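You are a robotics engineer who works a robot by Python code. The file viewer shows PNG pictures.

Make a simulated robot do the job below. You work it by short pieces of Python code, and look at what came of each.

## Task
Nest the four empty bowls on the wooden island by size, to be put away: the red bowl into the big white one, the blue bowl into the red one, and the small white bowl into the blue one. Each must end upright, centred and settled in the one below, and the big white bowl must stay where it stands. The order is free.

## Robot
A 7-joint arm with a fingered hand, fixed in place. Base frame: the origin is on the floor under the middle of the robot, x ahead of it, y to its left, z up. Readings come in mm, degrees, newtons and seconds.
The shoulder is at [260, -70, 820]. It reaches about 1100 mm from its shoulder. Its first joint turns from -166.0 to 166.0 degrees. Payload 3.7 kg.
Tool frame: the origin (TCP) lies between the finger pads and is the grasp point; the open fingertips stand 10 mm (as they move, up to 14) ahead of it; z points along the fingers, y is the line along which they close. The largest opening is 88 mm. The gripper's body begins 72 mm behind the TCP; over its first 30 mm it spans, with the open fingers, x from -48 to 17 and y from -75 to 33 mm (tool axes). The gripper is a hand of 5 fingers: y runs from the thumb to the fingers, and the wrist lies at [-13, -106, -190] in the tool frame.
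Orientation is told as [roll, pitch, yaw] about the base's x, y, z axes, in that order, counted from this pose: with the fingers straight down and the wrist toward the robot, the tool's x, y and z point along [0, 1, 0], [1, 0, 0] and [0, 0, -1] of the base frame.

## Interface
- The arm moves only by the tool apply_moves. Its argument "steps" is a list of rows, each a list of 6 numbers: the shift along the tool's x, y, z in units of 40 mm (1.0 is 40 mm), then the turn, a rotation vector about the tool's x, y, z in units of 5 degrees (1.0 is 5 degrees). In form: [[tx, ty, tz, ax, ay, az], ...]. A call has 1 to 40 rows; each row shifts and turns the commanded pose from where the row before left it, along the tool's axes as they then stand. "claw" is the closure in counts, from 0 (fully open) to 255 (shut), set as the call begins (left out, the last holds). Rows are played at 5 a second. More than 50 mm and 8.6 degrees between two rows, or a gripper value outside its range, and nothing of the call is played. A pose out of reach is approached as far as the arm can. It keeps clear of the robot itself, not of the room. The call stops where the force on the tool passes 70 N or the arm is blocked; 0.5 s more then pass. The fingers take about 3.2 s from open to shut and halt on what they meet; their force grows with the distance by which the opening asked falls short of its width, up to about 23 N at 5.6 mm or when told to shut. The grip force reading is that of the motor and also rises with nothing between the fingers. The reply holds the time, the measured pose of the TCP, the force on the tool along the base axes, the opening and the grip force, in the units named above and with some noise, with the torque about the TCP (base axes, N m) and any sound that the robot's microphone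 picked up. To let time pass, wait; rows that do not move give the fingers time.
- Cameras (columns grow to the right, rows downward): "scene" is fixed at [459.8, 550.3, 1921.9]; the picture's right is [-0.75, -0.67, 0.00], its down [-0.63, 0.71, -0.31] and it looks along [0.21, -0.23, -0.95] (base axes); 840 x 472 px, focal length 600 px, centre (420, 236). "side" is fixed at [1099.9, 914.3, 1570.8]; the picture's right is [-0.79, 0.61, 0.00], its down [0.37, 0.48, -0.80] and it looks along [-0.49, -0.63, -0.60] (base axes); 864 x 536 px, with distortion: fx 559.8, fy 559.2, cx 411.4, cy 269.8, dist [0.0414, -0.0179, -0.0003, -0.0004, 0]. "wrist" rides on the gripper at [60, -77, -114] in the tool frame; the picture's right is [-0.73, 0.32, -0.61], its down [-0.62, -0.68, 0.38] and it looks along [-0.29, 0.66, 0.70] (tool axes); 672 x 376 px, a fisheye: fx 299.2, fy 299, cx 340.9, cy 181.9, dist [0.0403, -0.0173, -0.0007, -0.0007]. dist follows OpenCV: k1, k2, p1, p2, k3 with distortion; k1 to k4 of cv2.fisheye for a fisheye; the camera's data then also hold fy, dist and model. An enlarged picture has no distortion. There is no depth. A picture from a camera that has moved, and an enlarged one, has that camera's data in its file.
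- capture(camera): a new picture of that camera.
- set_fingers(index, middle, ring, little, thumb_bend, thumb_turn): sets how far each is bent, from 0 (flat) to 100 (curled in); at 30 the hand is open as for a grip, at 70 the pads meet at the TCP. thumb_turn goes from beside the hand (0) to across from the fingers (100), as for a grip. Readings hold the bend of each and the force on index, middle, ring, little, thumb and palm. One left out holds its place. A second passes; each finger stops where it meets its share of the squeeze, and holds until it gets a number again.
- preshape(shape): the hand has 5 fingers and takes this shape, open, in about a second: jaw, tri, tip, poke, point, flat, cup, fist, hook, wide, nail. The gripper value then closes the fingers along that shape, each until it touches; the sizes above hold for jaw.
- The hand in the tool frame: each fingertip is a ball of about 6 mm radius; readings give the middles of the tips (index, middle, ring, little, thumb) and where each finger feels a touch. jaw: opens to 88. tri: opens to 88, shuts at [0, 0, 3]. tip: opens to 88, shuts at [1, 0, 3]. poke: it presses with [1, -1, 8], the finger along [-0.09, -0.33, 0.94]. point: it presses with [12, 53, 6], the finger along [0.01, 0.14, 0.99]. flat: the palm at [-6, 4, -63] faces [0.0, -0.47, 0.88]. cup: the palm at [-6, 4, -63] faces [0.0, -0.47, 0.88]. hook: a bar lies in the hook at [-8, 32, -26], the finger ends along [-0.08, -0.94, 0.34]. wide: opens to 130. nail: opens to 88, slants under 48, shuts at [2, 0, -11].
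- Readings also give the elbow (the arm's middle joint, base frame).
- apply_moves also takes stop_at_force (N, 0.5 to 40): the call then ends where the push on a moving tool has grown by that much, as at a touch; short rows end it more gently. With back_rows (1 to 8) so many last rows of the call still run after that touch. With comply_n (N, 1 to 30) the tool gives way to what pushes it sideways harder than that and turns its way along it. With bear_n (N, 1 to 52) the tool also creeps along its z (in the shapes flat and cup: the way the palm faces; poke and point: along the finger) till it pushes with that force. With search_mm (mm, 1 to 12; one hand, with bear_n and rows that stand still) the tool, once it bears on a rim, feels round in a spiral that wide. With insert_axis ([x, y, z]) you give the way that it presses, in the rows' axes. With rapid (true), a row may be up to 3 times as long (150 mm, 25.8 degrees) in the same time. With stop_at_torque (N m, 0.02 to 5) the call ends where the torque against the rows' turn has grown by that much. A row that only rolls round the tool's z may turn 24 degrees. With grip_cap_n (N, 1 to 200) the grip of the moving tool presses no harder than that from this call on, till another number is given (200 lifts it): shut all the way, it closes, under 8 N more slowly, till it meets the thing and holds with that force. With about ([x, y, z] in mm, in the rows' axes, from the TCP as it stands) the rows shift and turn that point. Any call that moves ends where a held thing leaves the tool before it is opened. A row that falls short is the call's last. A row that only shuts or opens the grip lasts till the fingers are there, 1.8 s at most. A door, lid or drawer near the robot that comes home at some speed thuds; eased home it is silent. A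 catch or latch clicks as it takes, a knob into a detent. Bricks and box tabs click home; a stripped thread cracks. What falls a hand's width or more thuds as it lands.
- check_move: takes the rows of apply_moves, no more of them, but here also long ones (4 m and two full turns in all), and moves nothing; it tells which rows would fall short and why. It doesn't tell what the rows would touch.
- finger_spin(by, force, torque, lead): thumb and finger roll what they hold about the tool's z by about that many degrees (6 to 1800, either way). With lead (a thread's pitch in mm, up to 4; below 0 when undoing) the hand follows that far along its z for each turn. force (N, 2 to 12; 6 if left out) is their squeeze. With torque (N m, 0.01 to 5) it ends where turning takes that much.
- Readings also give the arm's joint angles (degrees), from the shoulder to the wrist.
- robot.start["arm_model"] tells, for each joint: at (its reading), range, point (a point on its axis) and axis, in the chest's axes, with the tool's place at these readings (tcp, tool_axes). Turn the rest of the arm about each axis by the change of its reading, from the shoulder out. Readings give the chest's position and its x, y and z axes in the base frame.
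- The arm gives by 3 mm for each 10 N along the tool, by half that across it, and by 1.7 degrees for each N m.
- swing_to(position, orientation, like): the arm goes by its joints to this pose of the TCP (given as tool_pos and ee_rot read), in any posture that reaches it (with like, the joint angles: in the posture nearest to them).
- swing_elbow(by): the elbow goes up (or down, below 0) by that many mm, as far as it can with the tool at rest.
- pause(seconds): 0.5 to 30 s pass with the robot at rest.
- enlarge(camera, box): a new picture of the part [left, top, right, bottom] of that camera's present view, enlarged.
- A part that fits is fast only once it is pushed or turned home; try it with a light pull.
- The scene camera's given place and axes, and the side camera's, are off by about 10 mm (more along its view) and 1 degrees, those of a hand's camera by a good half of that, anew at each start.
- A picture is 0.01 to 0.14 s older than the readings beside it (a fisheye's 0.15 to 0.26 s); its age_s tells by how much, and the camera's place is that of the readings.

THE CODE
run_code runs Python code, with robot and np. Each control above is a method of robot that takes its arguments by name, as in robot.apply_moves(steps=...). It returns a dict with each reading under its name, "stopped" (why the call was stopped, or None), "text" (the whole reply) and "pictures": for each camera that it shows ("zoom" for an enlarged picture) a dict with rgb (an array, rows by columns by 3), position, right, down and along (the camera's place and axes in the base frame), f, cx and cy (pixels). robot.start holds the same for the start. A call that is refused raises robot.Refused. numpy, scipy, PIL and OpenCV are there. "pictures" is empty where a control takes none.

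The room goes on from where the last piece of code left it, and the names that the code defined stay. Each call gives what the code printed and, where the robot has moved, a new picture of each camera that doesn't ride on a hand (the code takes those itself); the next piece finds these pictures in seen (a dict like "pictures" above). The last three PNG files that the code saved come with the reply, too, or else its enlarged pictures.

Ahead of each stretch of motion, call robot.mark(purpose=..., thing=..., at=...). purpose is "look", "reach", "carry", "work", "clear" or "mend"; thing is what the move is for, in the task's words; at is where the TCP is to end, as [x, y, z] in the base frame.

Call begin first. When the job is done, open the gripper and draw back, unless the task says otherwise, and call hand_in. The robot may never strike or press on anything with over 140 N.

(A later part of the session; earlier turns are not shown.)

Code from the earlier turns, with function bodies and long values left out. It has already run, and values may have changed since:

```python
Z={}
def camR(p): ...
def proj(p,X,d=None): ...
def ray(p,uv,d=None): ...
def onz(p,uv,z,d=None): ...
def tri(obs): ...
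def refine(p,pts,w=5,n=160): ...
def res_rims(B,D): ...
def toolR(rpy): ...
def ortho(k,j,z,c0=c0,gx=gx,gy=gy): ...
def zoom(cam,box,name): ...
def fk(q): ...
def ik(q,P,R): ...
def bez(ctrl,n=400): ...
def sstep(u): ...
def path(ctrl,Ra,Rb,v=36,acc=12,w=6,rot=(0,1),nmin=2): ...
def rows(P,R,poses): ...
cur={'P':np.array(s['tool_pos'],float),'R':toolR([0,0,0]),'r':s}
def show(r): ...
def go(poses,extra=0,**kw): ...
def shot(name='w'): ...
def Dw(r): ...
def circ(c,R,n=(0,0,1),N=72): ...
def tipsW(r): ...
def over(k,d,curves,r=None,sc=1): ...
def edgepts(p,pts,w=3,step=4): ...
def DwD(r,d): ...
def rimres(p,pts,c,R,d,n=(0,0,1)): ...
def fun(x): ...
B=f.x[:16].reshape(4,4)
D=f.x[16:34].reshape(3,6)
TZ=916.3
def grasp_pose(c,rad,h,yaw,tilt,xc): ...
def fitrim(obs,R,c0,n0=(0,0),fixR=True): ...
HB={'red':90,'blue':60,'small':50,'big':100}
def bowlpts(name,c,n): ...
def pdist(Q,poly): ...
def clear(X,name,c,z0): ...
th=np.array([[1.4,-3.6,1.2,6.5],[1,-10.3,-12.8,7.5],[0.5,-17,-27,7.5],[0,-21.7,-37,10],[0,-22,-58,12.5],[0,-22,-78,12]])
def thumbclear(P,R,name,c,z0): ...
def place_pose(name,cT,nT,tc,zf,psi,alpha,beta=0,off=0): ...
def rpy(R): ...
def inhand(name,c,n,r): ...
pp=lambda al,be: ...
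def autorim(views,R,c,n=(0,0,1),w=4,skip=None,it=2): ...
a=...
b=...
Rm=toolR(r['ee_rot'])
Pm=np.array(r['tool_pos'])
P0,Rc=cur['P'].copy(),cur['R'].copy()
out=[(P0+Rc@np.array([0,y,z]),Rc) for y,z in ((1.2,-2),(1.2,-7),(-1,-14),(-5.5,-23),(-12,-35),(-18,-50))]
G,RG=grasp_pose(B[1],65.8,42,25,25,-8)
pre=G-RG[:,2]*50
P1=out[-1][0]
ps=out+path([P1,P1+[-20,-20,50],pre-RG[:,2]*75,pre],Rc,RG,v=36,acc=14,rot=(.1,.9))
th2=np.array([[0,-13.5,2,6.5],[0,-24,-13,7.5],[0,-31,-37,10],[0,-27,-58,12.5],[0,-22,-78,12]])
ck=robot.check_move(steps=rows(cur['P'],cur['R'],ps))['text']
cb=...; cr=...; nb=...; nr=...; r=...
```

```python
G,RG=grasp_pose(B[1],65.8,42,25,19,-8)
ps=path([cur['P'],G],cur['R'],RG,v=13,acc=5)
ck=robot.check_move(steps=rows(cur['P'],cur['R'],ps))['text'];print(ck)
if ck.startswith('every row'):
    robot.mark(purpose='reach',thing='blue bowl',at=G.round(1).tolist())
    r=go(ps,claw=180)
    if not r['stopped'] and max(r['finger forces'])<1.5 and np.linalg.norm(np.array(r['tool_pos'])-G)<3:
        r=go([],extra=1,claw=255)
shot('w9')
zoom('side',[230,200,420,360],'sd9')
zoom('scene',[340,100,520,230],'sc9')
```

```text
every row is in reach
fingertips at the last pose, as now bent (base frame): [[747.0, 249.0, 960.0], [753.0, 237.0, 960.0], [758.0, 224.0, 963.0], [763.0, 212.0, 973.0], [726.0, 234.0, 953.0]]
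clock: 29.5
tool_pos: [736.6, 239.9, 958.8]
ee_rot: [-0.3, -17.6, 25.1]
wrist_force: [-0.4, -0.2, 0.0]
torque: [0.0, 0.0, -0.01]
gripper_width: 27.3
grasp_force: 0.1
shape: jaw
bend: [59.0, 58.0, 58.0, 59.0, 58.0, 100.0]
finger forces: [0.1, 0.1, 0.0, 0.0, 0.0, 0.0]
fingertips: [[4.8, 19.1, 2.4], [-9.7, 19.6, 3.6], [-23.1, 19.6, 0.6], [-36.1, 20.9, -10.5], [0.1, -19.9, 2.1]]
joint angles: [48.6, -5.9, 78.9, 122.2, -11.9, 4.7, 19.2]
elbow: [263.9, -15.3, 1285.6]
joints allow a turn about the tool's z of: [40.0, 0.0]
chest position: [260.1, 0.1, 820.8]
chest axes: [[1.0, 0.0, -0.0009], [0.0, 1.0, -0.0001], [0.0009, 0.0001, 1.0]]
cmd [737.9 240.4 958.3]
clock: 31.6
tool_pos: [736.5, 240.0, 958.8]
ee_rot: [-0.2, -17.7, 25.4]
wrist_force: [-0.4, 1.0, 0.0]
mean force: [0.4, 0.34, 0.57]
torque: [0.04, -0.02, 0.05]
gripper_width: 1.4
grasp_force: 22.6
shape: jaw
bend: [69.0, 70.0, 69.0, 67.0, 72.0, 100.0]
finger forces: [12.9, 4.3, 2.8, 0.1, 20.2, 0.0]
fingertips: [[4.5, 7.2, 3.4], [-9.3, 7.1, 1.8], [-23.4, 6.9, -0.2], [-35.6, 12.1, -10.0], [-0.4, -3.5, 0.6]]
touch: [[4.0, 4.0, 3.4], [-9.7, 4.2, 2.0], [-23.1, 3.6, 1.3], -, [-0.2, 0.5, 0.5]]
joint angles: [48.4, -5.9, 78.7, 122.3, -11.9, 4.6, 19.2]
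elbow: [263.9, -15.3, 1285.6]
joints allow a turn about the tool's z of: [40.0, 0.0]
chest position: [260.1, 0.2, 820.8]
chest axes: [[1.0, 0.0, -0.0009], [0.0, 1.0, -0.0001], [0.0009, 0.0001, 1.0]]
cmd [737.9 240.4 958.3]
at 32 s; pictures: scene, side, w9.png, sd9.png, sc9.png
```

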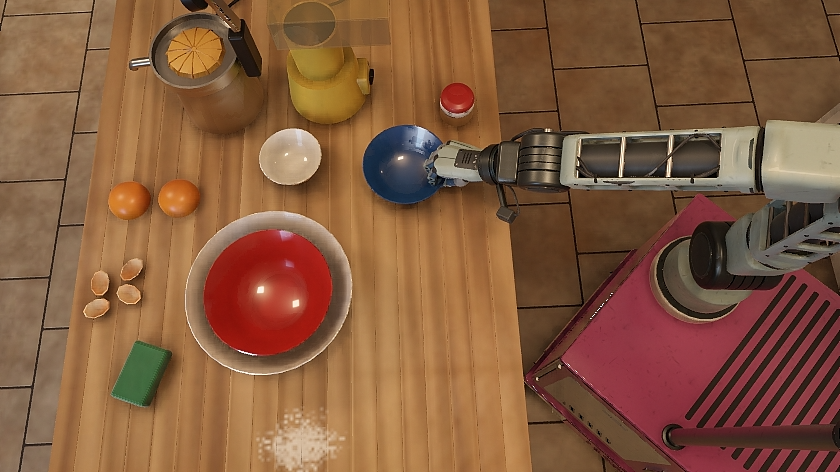

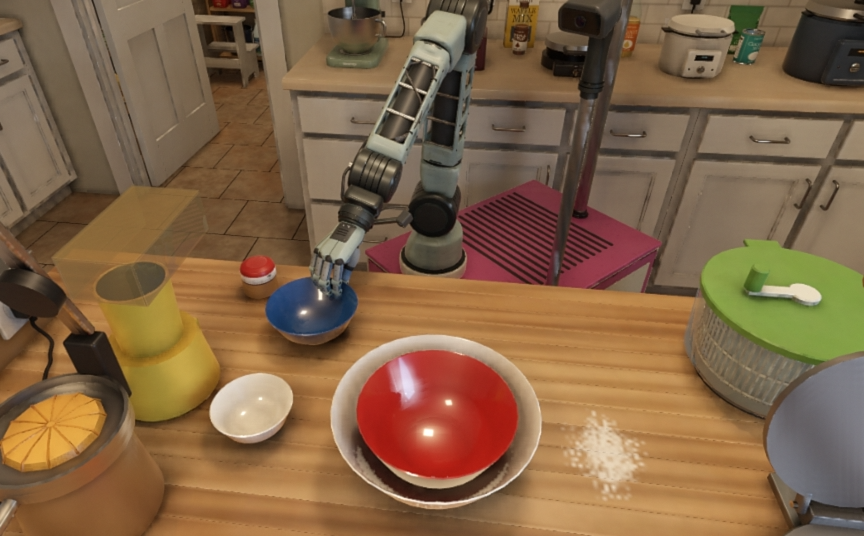

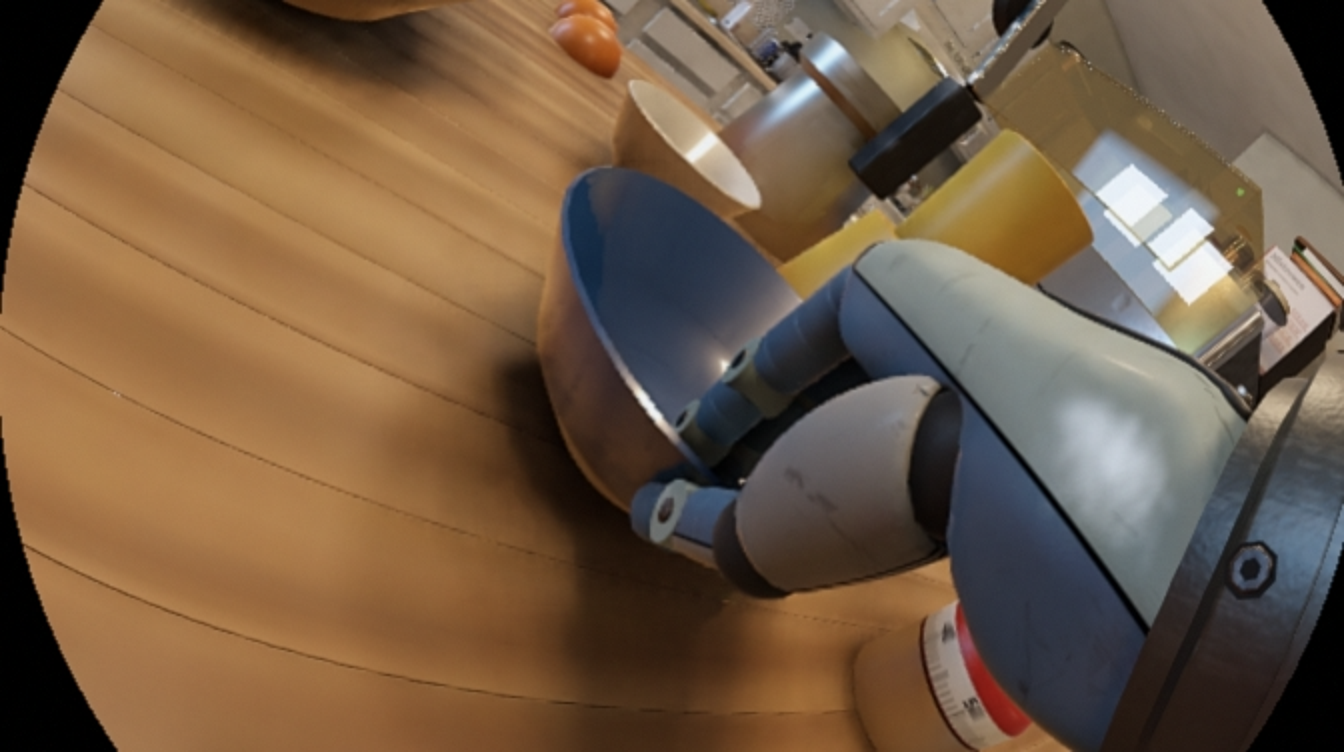

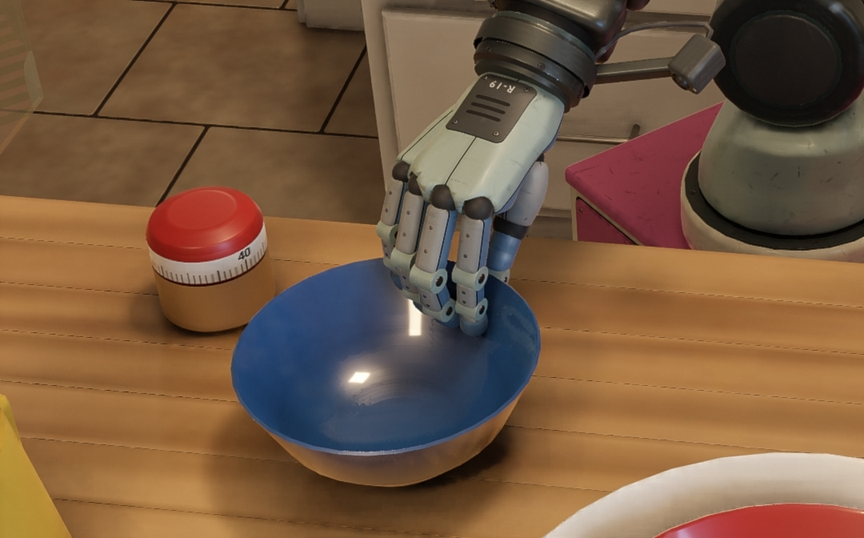

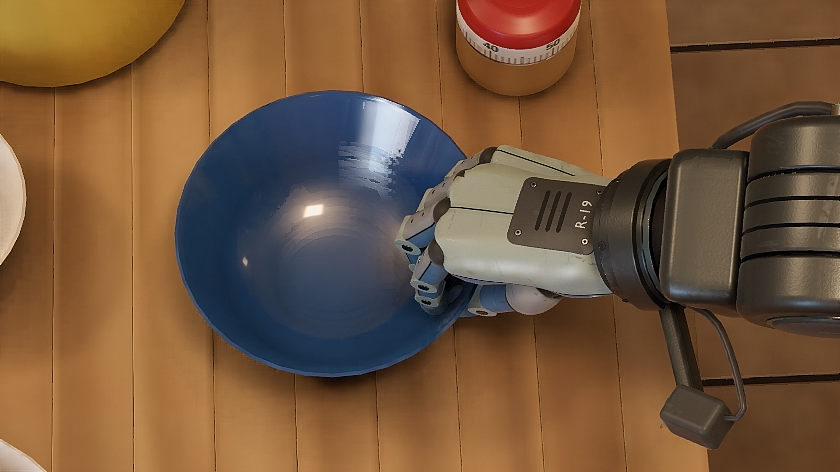

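```python
robot.mark(purpose='carry',thing='blue bowl',at=[742,548,988])
P0=cur['P'].copy()
r=go(path([P0,P0+[0,0,30],P0+[0,6,50]],cur['R'],toolR([0,-22,25]),v=10,acc=3),extra=2)
shot('w10')
zoom('side',[215,180,405,350],'sd10')
zoom('scene',[330,90,510,220],'sc10')
```

```text
clock: 34.0
tool_pos: [738.0, 245.8, 1007.5]
ee_rot: [-0.6, -20.6, 25.2]
wrist_force: [0.0, 0.1, -2.3]
mean force: [0.35, -0.15, -2.94]
torque: [-0.05, 0.14, 0.02]
gripper_width: 1.5
grasp_force: 22.6
shape: jaw
bend: [67.0, 70.0, 70.0, 69.0, 71.0, 100.0]
finger forces: [17.4, 3.2, 0.6, 2.0, 23.2, 0.0]
fingertips: [[5.8, 7.8, 3.8], [-9.3, 7.1, 1.8], [-22.2, 5.2, -0.3], [-34.8, 9.1, -10.8], [2.6, -1.9, 1.3]]
touch: [[6.9, 4.5, 2.5], [-8.6, 3.5, 0.7], [-21.6, 0.4, -2.1], [-36.7, 6.2, -11.3], [1.6, 0.1, 1.9]]
joint angles: [30.4, -7.7, 60.7, 118.7, -7.4, 7.8, 15.2]
elbow: [243.9, -21.4, 1285.2]
joints allow a turn about the tool's z of: [40.0, 0.0]
chest position: [260.2, 0.2, 820.8]
chest axes: [[1.0, 0.0, -0.0009], [0.0, 1.0, -0.0001], [0.0009, 0.0001, 1.0]]
cmd [ 737.9  246.4 1008.3]
at 34 s; pictures: scene, side, w10.png, sd10.png, sc10.png
```

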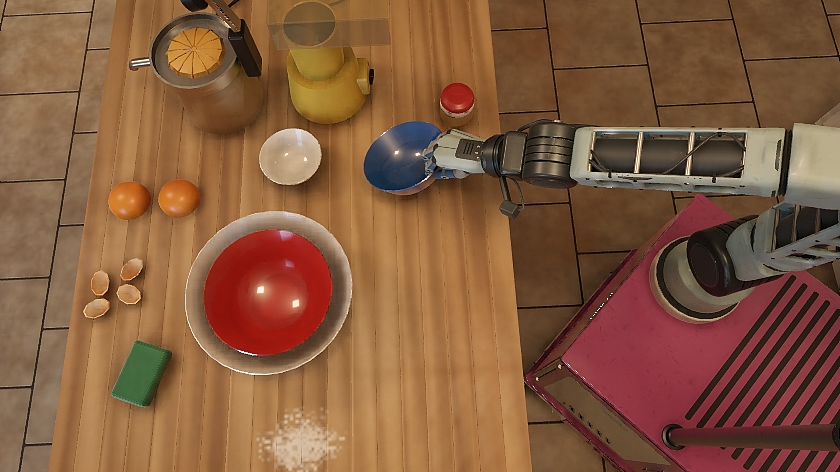

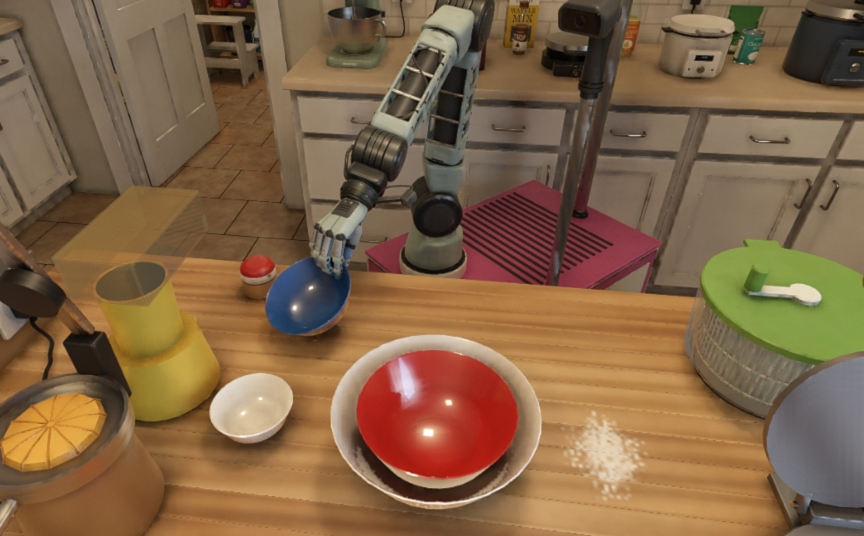

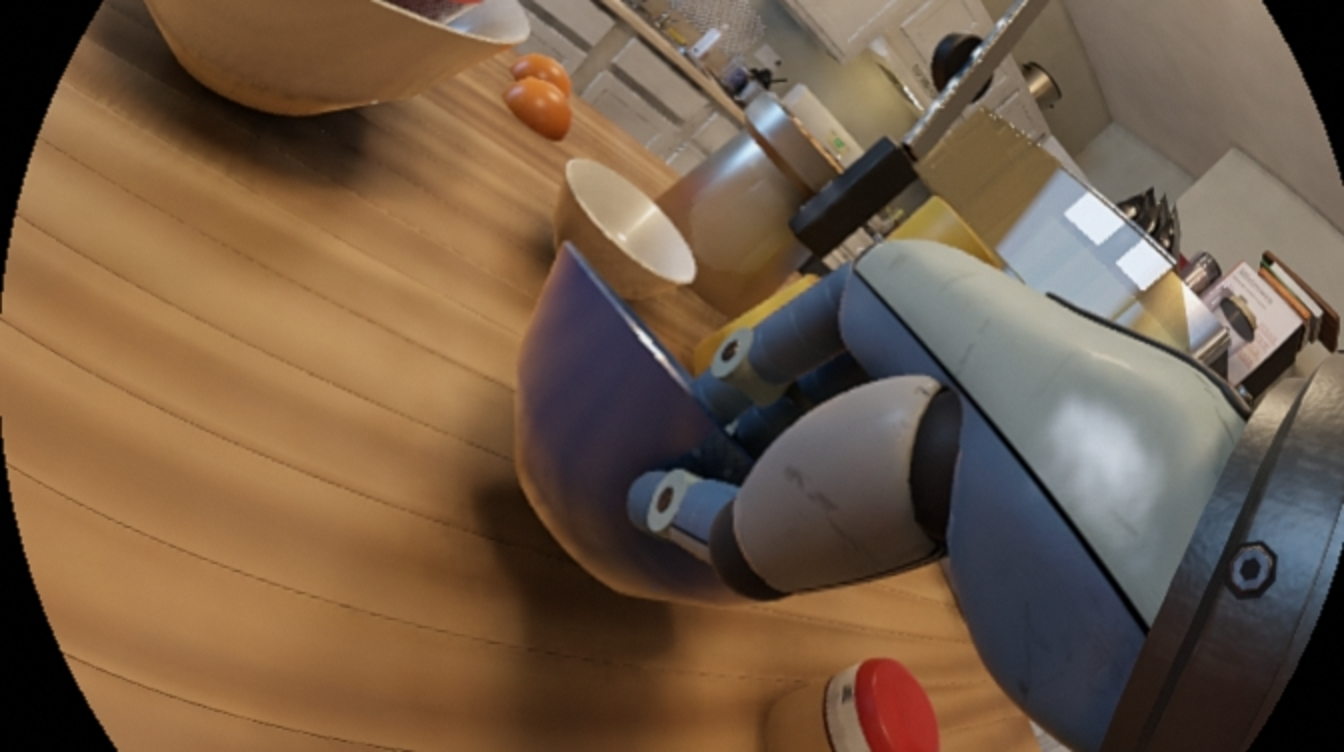

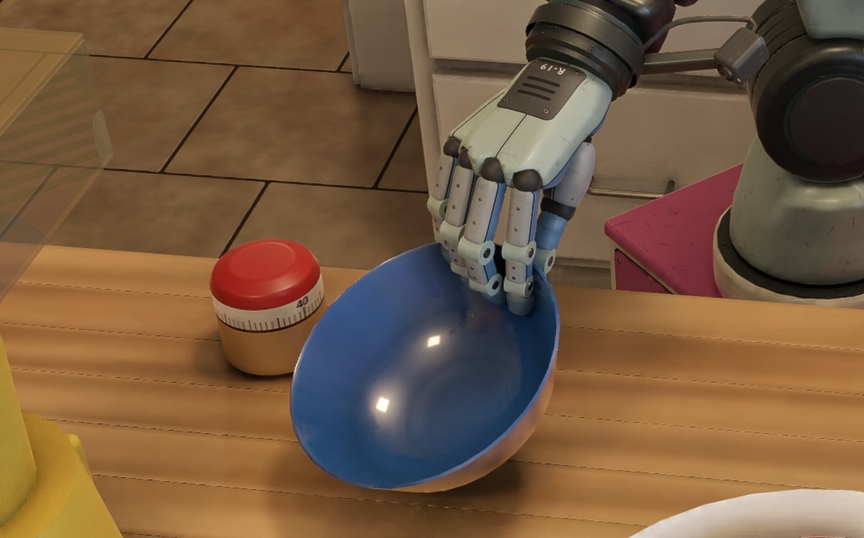

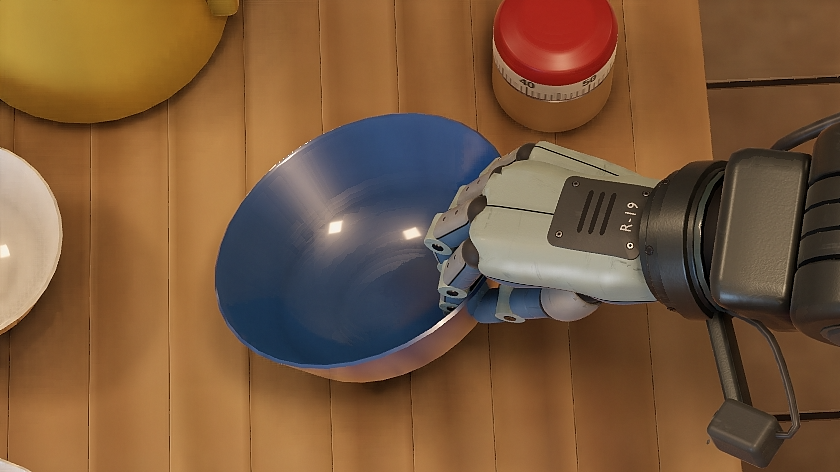

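```python
a=edgepts(Z['sd10'],[(435,243),(395,256),(345,290),(310,335),(292,385),(295,432),(322,468),(370,487),(420,483),(475,459),(520,420),(550,372),(559,325),(550,285)],4)
b=edgepts(Z['sc10'],[(497,151),(475,130),(440,116),(395,114),(340,127),(285,160),(240,207),(217,260),(220,310),(250,350),(305,368),(365,361),(420,337),(455,312)],4)
c,n=fitrim([('sd10',D[1],a),('sc10',D[0],b)],75,[803,260,1000],(.4,.1))
cT,nT=inhand('blue',c,n,r)
def mkTH(t): t=np.array(t,float); return np.concatenate([np.linspace(t[i],t[i+1],5) for i in range(len(t)-1)])
THl=mkTH(th); THu=mkTH([[0,-7,2.5,6.5],[0,-18.5,-11.5,7.5],[0,-29,-37,10],[0,-26,-58,12.5],[0,-22,-78,12]]); THo=mkTH(th2)
def tcl(T,P,R,name,c,z0): return round(float((clear(P+T[:,:3]@R.T,name,c,z0)-T[:,3]).min()),1)
ZR=926.6
for off in (0,-4):
  for al,be in ((20,0),(16,0),(14,0),(12,0),(10,0),(8,0),(10,10),(8,20),(8,30),(8,38),(6,40),(4,42),(0,40)):
    P,R,cc,nn=place_pose('blue',cT,nT,cr,ZR+9,30,al,be,off)
    X=bowlpts('blue',cc,nn); X=X[(X-cc)@nn>-45]
    print(off,al,be,P.round(1),rpy(R),'wall',clear(X,'red',cr,ZR).min().round(1),'thumb',[tcl(T,P,R,'red',cr,ZR) for T in (THl,THu,THo)],tcl(THl,P,R,'big',cb,TZ))
```

```text
rim [ 804.3  256.  1000.4] n [0.417 0.027 0.908] tilt 24.7 az 4 res 0.22
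foot [779.3 254.4 945.8] lowest [809.9 254.4 931.8]
[-18.7  57.8  29.5] [-0.16   0.684 -0.712]
rim at x=0 [  0.    7.5 -22.9] depth 21.5
0 20 0 [ 757.3  550.2 1005.2] [ -4.4 -24.3  48. ] wall -7.9 thumb [12.2, 5.3, 3.4] 38.1
0 16 0 [753.2 547.9 999.6] [ -5.8 -28.1  48.6] wall -3.5 thumb [2.6, -4.5, -6.4] 27.1
0 14 0 [751.3 546.8 996.6] [ -6.5 -30.   49. ] wall -1.3 thumb [-2.6, -8.7, -10.7] 21.5
0 12 0 [749.5 545.8 993.6] [ -7.3 -31.9  49.4] wall -1.3 thumb [-7.5, -11.2, -12.2] 16.2
0 10 0 [747.8 544.8 990.5] [ -8.1 -33.8  49.8] wall 0.6 thumb [-11.8, -14.3, -12.6] 10.8
0 8 0 [746.2 543.8 987.4] [ -8.9 -35.7  50.3] wall 2.7 thumb [-13.4, -13.5, -16.3] 5.4
0 10 10 [747.8 544.8 990.5] [ -4.4 -24.3  48. ] wall 0.6 thumb [-4.9, -11.2, -10.7] 21.0
0 8 20 [746.2 543.8 987.4] [ -1.8 -16.7  47.1] wall 2.7 thumb [-1.8, -9.0, -10.9] 25.5
0 8 30 [746.2 543.8 987.4] [ 1.2 -7.1 46.5] wall 2.7 thumb [5.1, -1.8, -3.6] 32.5
0 8 38 [746.2 543.8 987.4] [ 3.4  0.5 46.4] wall 2.7 thumb [10.9, 4.5, 1.8] 36.9
0 6 40 [744.7 543.  984.1] [ 3.4  0.5 46.4] wall 4.1 thumb [8.0, 1.4, -1.1] 33.3
0 4 42 [743.3 542.1 980.9] [ 3.4  0.5 46.4] wall 5.4 thumb [5.3, -1.3, -3.8] 29.7
0 0 40 [740.7 540.7 974.1] [ 1.7 -5.2 46.4] wall 7.4 thumb [-4.3, -11.2, -11.2] 22.4
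-4 20 0 [ 753.8  548.2 1005.2] [ -4.4 -24.3  48. ] wall -4.2 thumb [9.2, 2.6, 1.0] 34.7
-4 16 0 [749.7 545.9 999.6] [ -5.8 -28.1  48.6] wall -1.3 thumb [-0.8, -7.8, -9.2] 24.0
-4 14 0 [747.9 544.8 996.6] [ -6.5 -30.   49. ] wall -0.3 thumb [-5.3, -10.1, -10.2] 18.3
-4 12 0 [746.1 543.8 993.6] [ -7.3 -31.9  49.4] wall 2.0 thumb [-9.6, -9.7, -12.5] 12.8
-4 10 0 [744.3 542.8 990.5] [ -8.1 -33.8  49.8] wall 4.2 thumb [-11.1, -13.5, -12.7] 7.5
-4 8 0 [742.7 541.8 987.4] [ -8.9 -35.7  50.3] wall 5.5 thumb [-12.7, -12.5, -16.2] 2.0
-4 10 10 [744.3 542.8 990.5] [ -4.4 -24.3  48. ] wall 4.2 thumb [-7.8, -9.9, -11.7] 17.7
-4 8 20 [742.7 541.8 987.4] [ -1.8 -16.7  47.1] wall 5.5 thumb [-5.5, -10.1, -10.3] 21.9
-4 8 30 [742.7 541.8 987.4] [ 1.2 -7.1 46.5] wall 5.5 thumb [1.4, -4.9, -6.7] 28.9
-4 8 38 [742.7 541.8 987.4] [ 3.4  0.5 46.4] wall 5.5 thumb [7.3, 1.0, -1.9] 34.4
-4 6 40 [741.2 541.  984.1] [ 3.4  0.5 46.4] wall 6.8 thumb [4.4, -2.0, -4.7] 30.8
-4 4 42 [739.8 540.1 980.9] [ 3.4  0.5 46.4] wall 8.1 thumb [1.6, -5.0, -7.5] 27.2
-4 0 40 [737.3 538.7 974.1] [ 1.7 -5.2 46.4] wall 4.6 thumb [-8.0, -12.3, -13.6] 18.9
at 34 s; pictures: none, as the robot has not moved
```

```python
PA,RA,_,_=place_pose('blue',cT,nT,cr,ZR+9,27,18,0,-7)
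H=PA+[0,0,20];P0=cur['P'].copy()
ps=path([P0,P0+[0,10,90],P0+[0,80,135],H+[0,-55,125],H+[0,0,90],H],cur['R'],RA,v=24,acc=5,rot=(0,.75))
cl=[round(float(min(clear(bowlpts('blue',p+R@cT,R@nT),'big',cb,TZ).min(),clear(bowlpts('blue',p+R@cT,R@nT),'red',cr,ZR).min()))) for p,R in ps];print(cl,rpy(RA))
ck=robot.check_move(steps=rows(cur['P'],cur['R'],ps))['text'];print(ck)
if ck.startswith('every row') and min(cl[:-4])>20 and min(cl)>6:
    robot.mark(purpose='carry',thing='blue bowl',at=place_pose('blue',cT,nT,cr,ZR+9,27,7,39,0)[0].round(1).tolist())
    r=go(ps,extra=2)
    shot('w11')
    zoom('side',[340,290,540,480],'sd11')
    zoom('scene',[190,215,370,370],'sc11')
    Pm=np.array(r['tool_pos']);Rm=toolR(r['ee_rot'])
    c,n=autorim([('sd11',D[1]),('sc11',D[0])],75,Pm+Rm@cT,Rm@nT,skip=(Pm-Rm[:,0]*14,42),w=9,it=3)
```

```text
[109, 107, 104, 100, 94, 85, 73, 63, 53, 44, 40, 41, 39, 38, 38, 40, 37, 28, 15, 10, 7, 6] [ -5.  -26.2  45.3]
every row is in reach
fingertips at the last pose, as now bent (base frame): [[751.0, 558.0, 1018.0], [761.0, 545.0, 1020.0], [768.0, 535.0, 1023.0], [774.0, 525.0, 1035.0], [746.0, 548.0, 1016.0]]
at 34 s; pictures: scene, side
```

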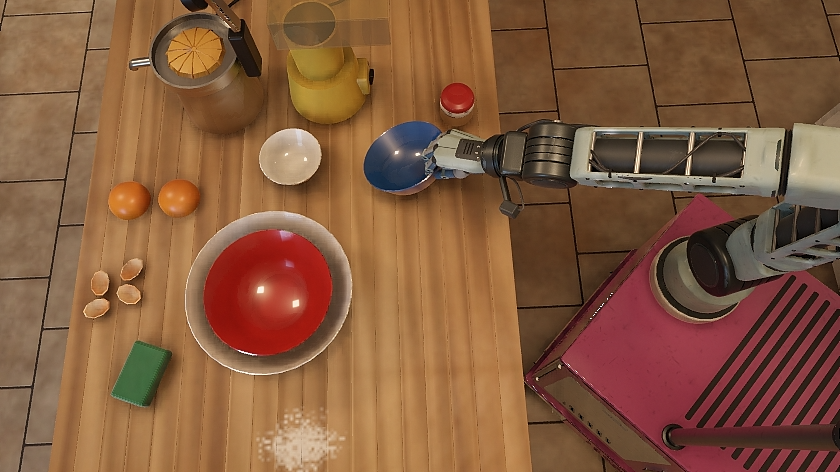

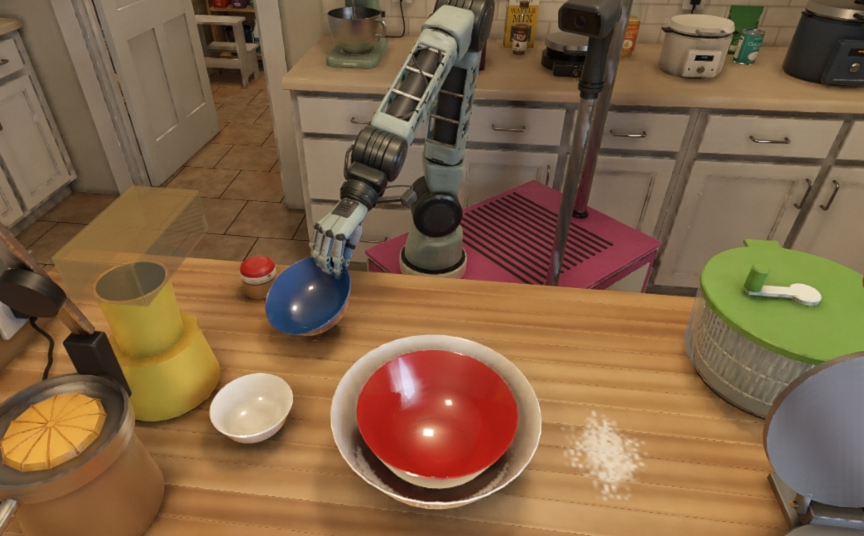

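```python
H=PA+[-3,-1.5,25];P0=cur['P'].copy()
ps=path([P0,P0+[0,10,90],P0+[0,80,135],H+[0,-55,120],H+[-5,-3,85],H],cur['R'],RA,v=24,acc=5,rot=(0,.75))
cl=[round(float(min(clear(bowlpts('blue',p+R@cT,R@nT),'big',cb,TZ).min(),clear(bowlpts('blue',p+R@cT,R@nT),'red',cr,ZR).min()))) for p,R in ps];print(cl,rpy(RA))
robot.mark(purpose='carry',thing='blue bowl',at=place_pose('blue',cT,nT,cr,ZR+9,27,7,39,0)[0].round(1).tolist())
r=go(ps,extra=2)
shot('w11')
zoom('side',[340,290,540,480],'sd11')
zoom('scene',[190,215,370,370],'sc11')
Pm=np.array(r['tool_pos']);Rm=toolR(r['ee_rot'])
c,n=autorim([('sd11',D[1]),('sc11',D[0])],75,Pm+Rm@cT,Rm@nT,skip=(Pm-Rm[:,0]*14,42),w=9,it=3)
over('w11',Dw(r),[circ(c,75,n),circ(cr,100)],r,2);over('sd11',D[1],[circ(c,75,n)]);over('sc11',D[0],[circ(c,75,n)])
```

```text
[109, 107, 104, 100, 94, 86, 74, 63, 54, 45, 40, 41, 40, 39, 38, 39, 40, 34, 22, 15, 12, 11] [ -5.  -26.2  45.3]
clock: 39.5
tool_pos: [746.8, 546.6, 1022.3]
ee_rot: [-4.7, -25.0, 44.9]
wrist_force: [0.7, -0.1, -2.7]
mean force: [-0.26, 0.0, -2.73]
torque: [-0.06, 0.15, -0.02]
gripper_width: 1.0
grasp_force: 22.8
shape: jaw
bend: [69.0, 70.0, 70.0, 70.0, 72.0, 100.0]
finger forces: [15.8, 3.3, 1.6, 1.5, 22.4, 0.0]
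fingertips: [[5.4, 7.4, 3.9], [-7.5, 6.2, 1.9], [-22.9, 4.2, 1.1], [-36.1, 8.4, -11.1], [0.2, -2.7, 1.8]]
touch: [[4.9, 4.7, 2.0], [-6.9, 2.0, 1.2], [-22.3, -0.3, -1.0], [-36.8, 5.0, -12.1], [0.4, -0.3, 2.5]]
joint angles: [-19.3, 27.4, 50.0, 87.5, -82.0, 31.5, 67.4]
elbow: [476.1, 39.2, 1222.0]
joints allow a turn about the tool's z of: [130.0, -140.0]
chest position: [260.4, 0.5, 820.8]
chest axes: [[1.0, 0.0, -0.0012], [0.0, 1.0, -0.0005], [0.0012, 0.0005, 1.0]]
cmd [ 744.8  546.5 1027.5]
rim [ 806.8  577.  1020.2] n [0.288 0.157 0.945] tilt 19.2 az 29 res 0.18
rim [ 806.8  577.1 1020.3] n [0.289 0.16  0.944] tilt 19.3 az 29 res 0.15
rim [ 806.8  577.1 1020.3] n [0.289 0.161 0.944] tilt 19.3 az 29 res 0.12
at 40 s; pictures: scene, side, w11_o.png, sd11_o.png, sc11_o.png
```

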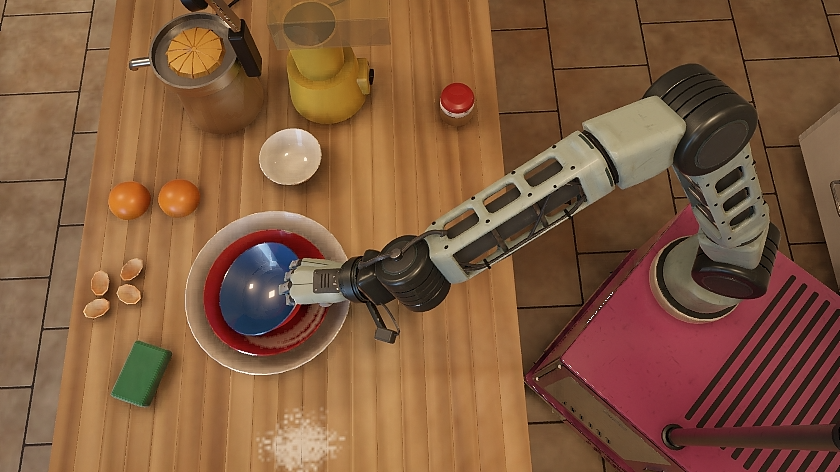

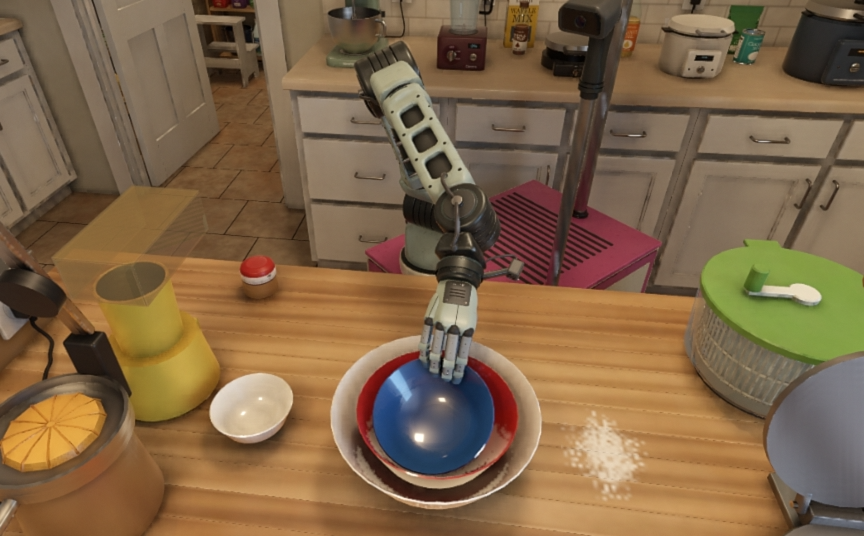

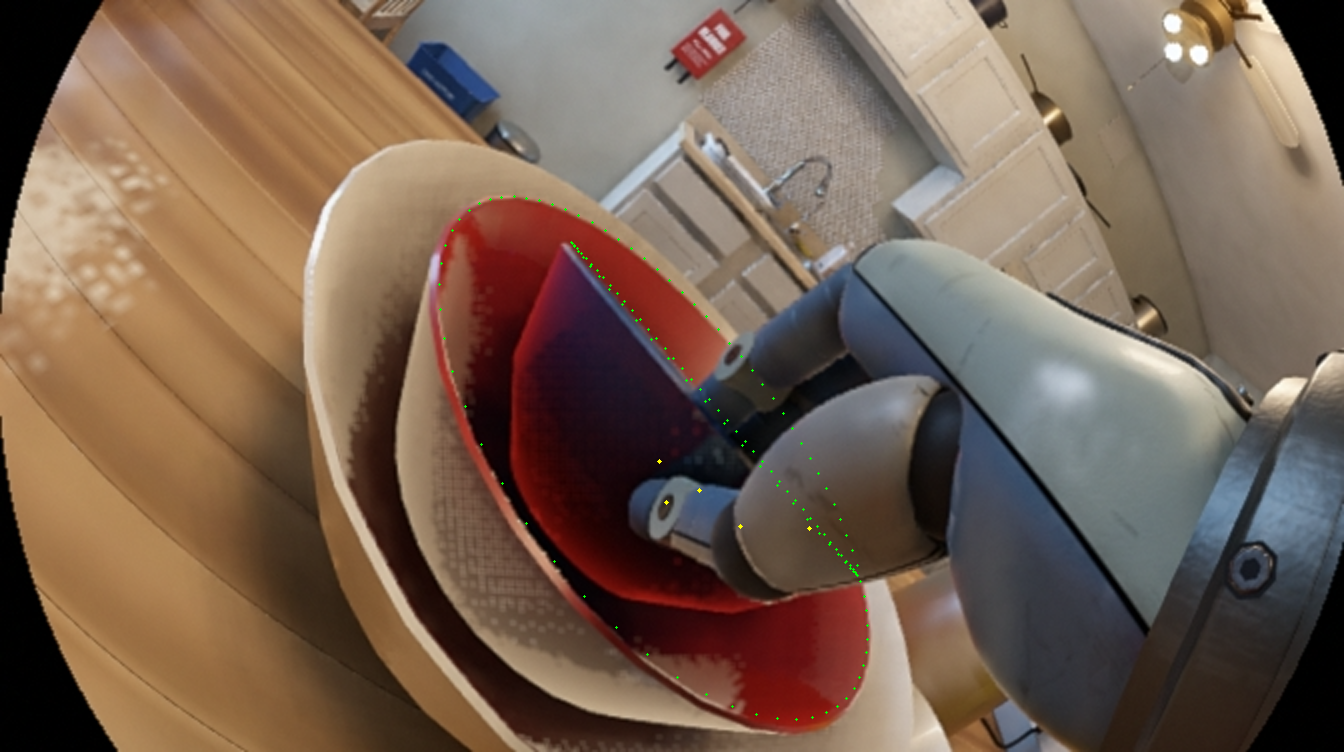

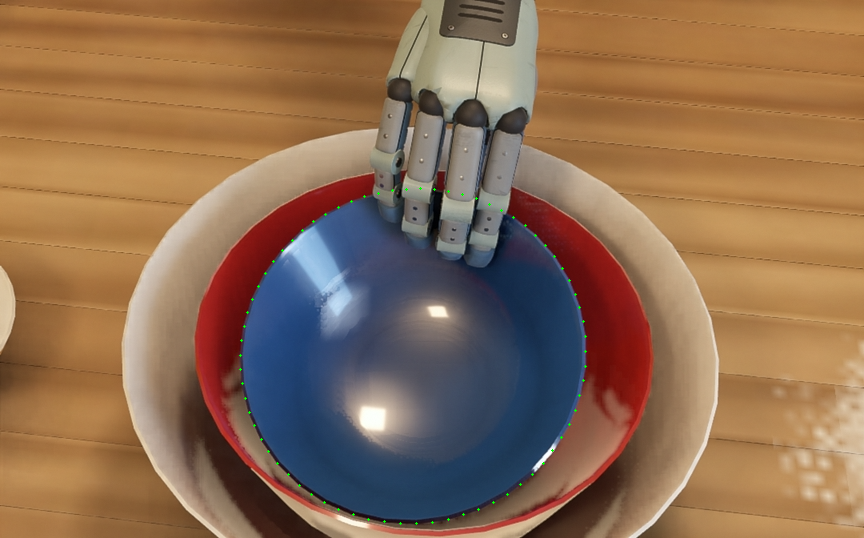

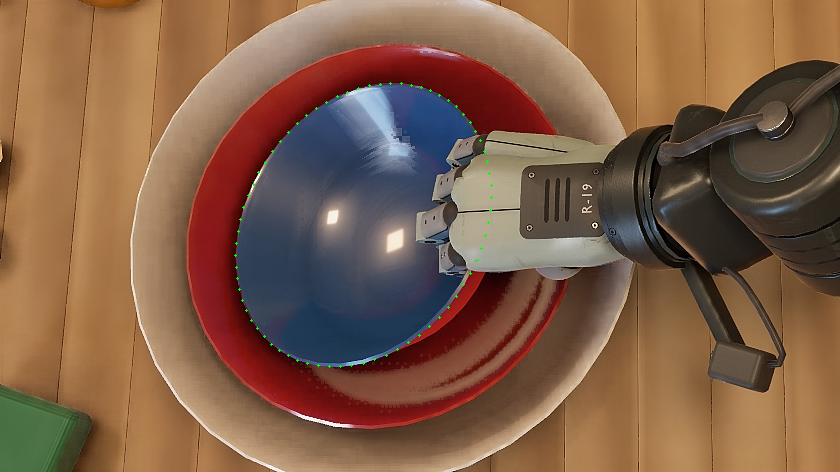

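```python
def sync(r,dz=0): cur['P']=np.array(r['tool_pos'],float)+[0,0,dz]; cur['R']=toolR(r['ee_rot'])
sync(r,0.3)
cT,nT=inhand('blue',c,n,r)
seq=[(-9,19.3,0,15),(-8.6,19.3,0,10.5),(-8.2,19.2,0,6),(-7.8,19,0,2),(-7.4,18,2.5,0),(-6.8,17,6,0),(-6,15.8,10.5,0),(-5.2,14.5,15,0),(-4.4,13.2,19.5,0),(-3.6,12,24,0),(-3,11.2,27,0),(-2.7,11,28,0),(-2,10,31,0),(-1,8.5,35,0),(0,7,39,0)]
def plan(name,tc,low,z0,zf,psi,seq):
    ps=[]
    for off,al,be,dz in seq:
        P,R,cc,nn=place_pose(name,cT,nT,tc,zf+dz,psi,al,be,off); ps.append((P,R))
        X=bowlpts(name,cc,nn); X=X[(X-cc)@nn>-HB[name]*.75]
        print(off,al,be,P.round(1),rpy(R),'wall',clear(X,low,tc,z0).min().round(1),'thumb',[tcl(T,P,R,low,tc,z0) for T in (THl,THu,THo)],[tcl(T,P,R,'red',cr,ZR) for T in (THl,THu,THo)] if low!='red' else '')
    return ps
ps=plan('blue',cr,'red',ZR,ZR+9,27,seq)
print(robot.check_move(steps=rows(cur['P'],cur['R'],ps))['text'])
```

```text
foot [789.4 567.5 963.7] lowest [816.6 584.1 952.5]
[-18.3  57.2  30.5] [-0.149  0.687 -0.711]
rim at x=0 [  0.2   6.9 -22. ] depth 20.4
-9 19.3 0 [ 747.5  547.9 1020.4] [ -3.9 -25.2  44.6] wall 4.1 thumb [18.4, 10.6, 7.5] 
-8.6 19.3 0 [ 747.9  548.1 1015.9] [ -3.9 -25.2  44.6] wall 2.0 thumb [14.6, 7.5, 4.3] 
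-8.2 19.2 0 [ 748.1  548.2 1011.2] [ -3.9 -25.3  44.6] wall 0.1 thumb [10.6, 3.7, 1.4] 
-7.8 19 0 [ 748.3  548.3 1006.9] [ -4.  -25.5  44.6] wall -1.4 thumb [6.7, 0.4, -2.1] 
-7.4 18 2.5 [ 747.6  547.9 1003.5] [ -3.5 -24.1  44.4] wall -1.4 thumb [4.5, -1.4, -4.1] 
-6.8 17 6 [ 747.1  547.7 1002.1] [ -2.7 -21.7  44.1] wall -1.1 thumb [4.9, -1.2, -3.8] 
-6 15.8 10.5 [ 746.5  547.4 1000.4] [ -1.7 -18.5  43.7] wall -0.5 thumb [5.6, -0.6, -3.2] 
-5.2 14.5 15 [746.  547.1 998.5] [ -0.7 -15.5  43.5] wall 0.2 thumb [6.0, -0.1, -2.7] 
-4.4 13.2 19.5 [745.4 546.8 996.5] [  0.2 -12.4  43.2] wall 1.0 thumb [6.6, 0.4, -2.2] 
-3.6 12 24 [745.  546.6 994.7] [ 1.1 -9.2 43.1] wall 1.6 thumb [7.4, 1.3, -1.3] 
-3 11.2 27 [744.8 546.5 993.5] [ 1.7 -7.1 43. ] wall 2.0 thumb [8.1, 2.0, -0.6] 
-2.7 11 28 [744.9 546.6 993.2] [ 2.  -6.3 42.9] wall 1.9 thumb [8.6, 2.5, -0.1] 
-2 10 31 [744.7 546.4 991.6] [ 2.5 -4.4 42.9] wall 2.5 thumb [9.0, 2.9, 0.3] 
-1 8.5 35 [744.3 546.2 989.3] [ 3.2 -2.  42.9] wall 3.1 thumb [9.2, 3.1, 0.7] 
0 7 39 [743.9 546.1 986.9] [ 3.9  0.4 42.8] wall 3.4 thumb [9.7, 3.3, 0.7] 
every row is in reach
fingertips at the last pose, as now bent (base frame): [[744.0, 554.0, 984.0], [753.0, 544.0, 985.0], [761.0, 532.0, 985.0], [774.0, 525.0, 997.0], [741.0, 544.0, 987.0]]
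at 40 s; pictures: scene, side
```

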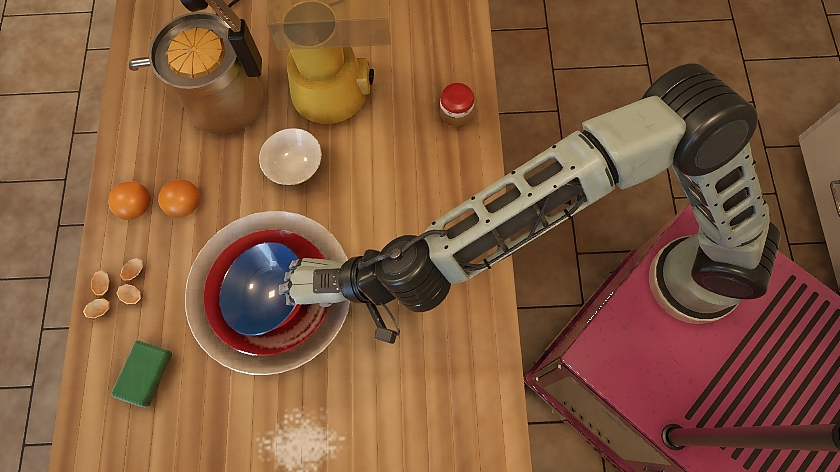

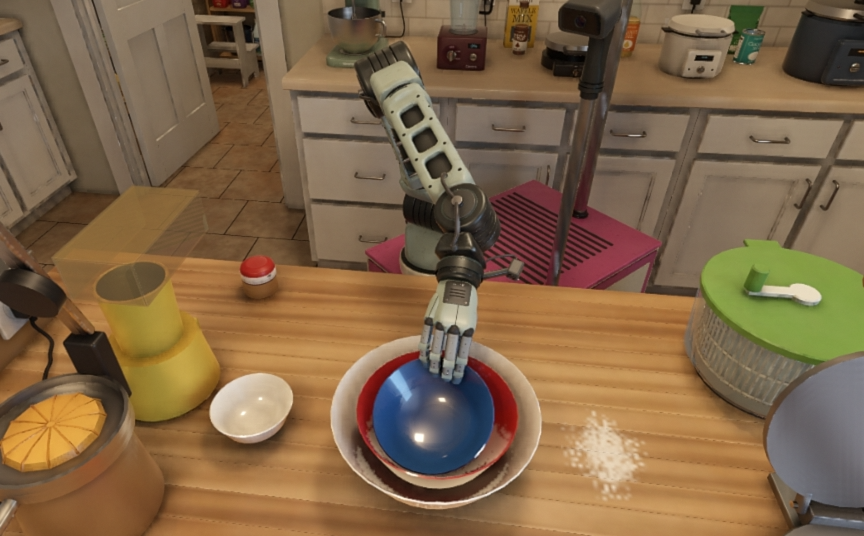

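```python
u=np.array([np.cos(np.radians(27)),np.sin(np.radians(27)),0])
ps1=[(p-u*d,R) for (p,R),d in zip(ps[1:11],[1.5,1.8,1.8,1.2,.8,.4,0,0,0,0])]
r=go(ps1,extra=2,stop_at_force=5)
shot('w12')
zoom('side',[340,290,540,480],'sd12')
zoom('scene',[190,215,370,370],'sc12')
Pm=np.array(r['tool_pos']);Rm=toolR(r['ee_rot'])
_,_,cc,nn=place_pose('blue',cT,nT,cr,ZR+9,27,11,27,-3)
c,n=autorim([('sd12',D[1]),('sc12',D[0])],75,cc,nn,skip=(Pm-Rm[:,0]*14,42),w=10,it=3)
over('w12',Dw(r),[circ(c,75,n),circ(cr,100)],r,2);over('sd12',D[1],[circ(c,75,n),circ(cr,100)]);over('sc12',D[0],[circ(c,75,n),circ(cr,100)])
```

```text
clock: 42.1
tool_pos: [744.7, 545.4, 994.9]
ee_rot: [1.5, -7.6, 43.1]
wrist_force: [-1.3, -1.5, 0.0]
mean force: [0.1, -0.96, -0.38]
torque: [0.01, -0.05, -0.04]
gripper_width: 0.5
grasp_force: 23.0
shape: jaw
bend: [70.0, 71.0, 71.0, 70.0, 71.0, 100.0]
finger forces: [14.1, 2.6, 1.3, 0.1, 18.8, 0.0]
fingertips: [[3.9, 5.2, 2.6], [-8.9, 4.6, 3.1], [-23.0, 3.9, -0.2], [-35.6, 8.0, -10.3], [-1.2, -4.0, 1.8]]
touch: [[5.3, 3.3, 3.0], [-9.3, 0.8, 2.3], [-22.4, 0.1, 1.3], -, [-1.2, -1.5, 2.0]]
joint angles: [-16.9, 35.9, 58.9, 77.7, -59.1, 46.0, 44.9]
elbow: [526.8, 49.8, 1184.9]
joints allow a turn about the tool's z of: [100.0, -110.0]
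chest position: [260.4, 0.5, 820.8]
chest axes: [[1.0, 0.0, -0.0012], [0.0, 1.0, -0.0004], [0.0012, 0.0004, 1.0]]
cmd [744.8 546.5 993.5]
rim [ 802.4  578.4 1001.2] n [0.145 0.116 0.983] tilt 10.7 az 39 res 0.54
rim [ 802.2  578.4 1001.4] n [0.143 0.118 0.983] tilt 10.7 az 39 res 0.49
rim [ 802.2  578.5 1001.4] n [0.143 0.118 0.983] tilt 10.7 az 39 res 0.47
at 42 s; pictures: scene, side, w12_o.png, sd12_o.png, sc12_o.png
```

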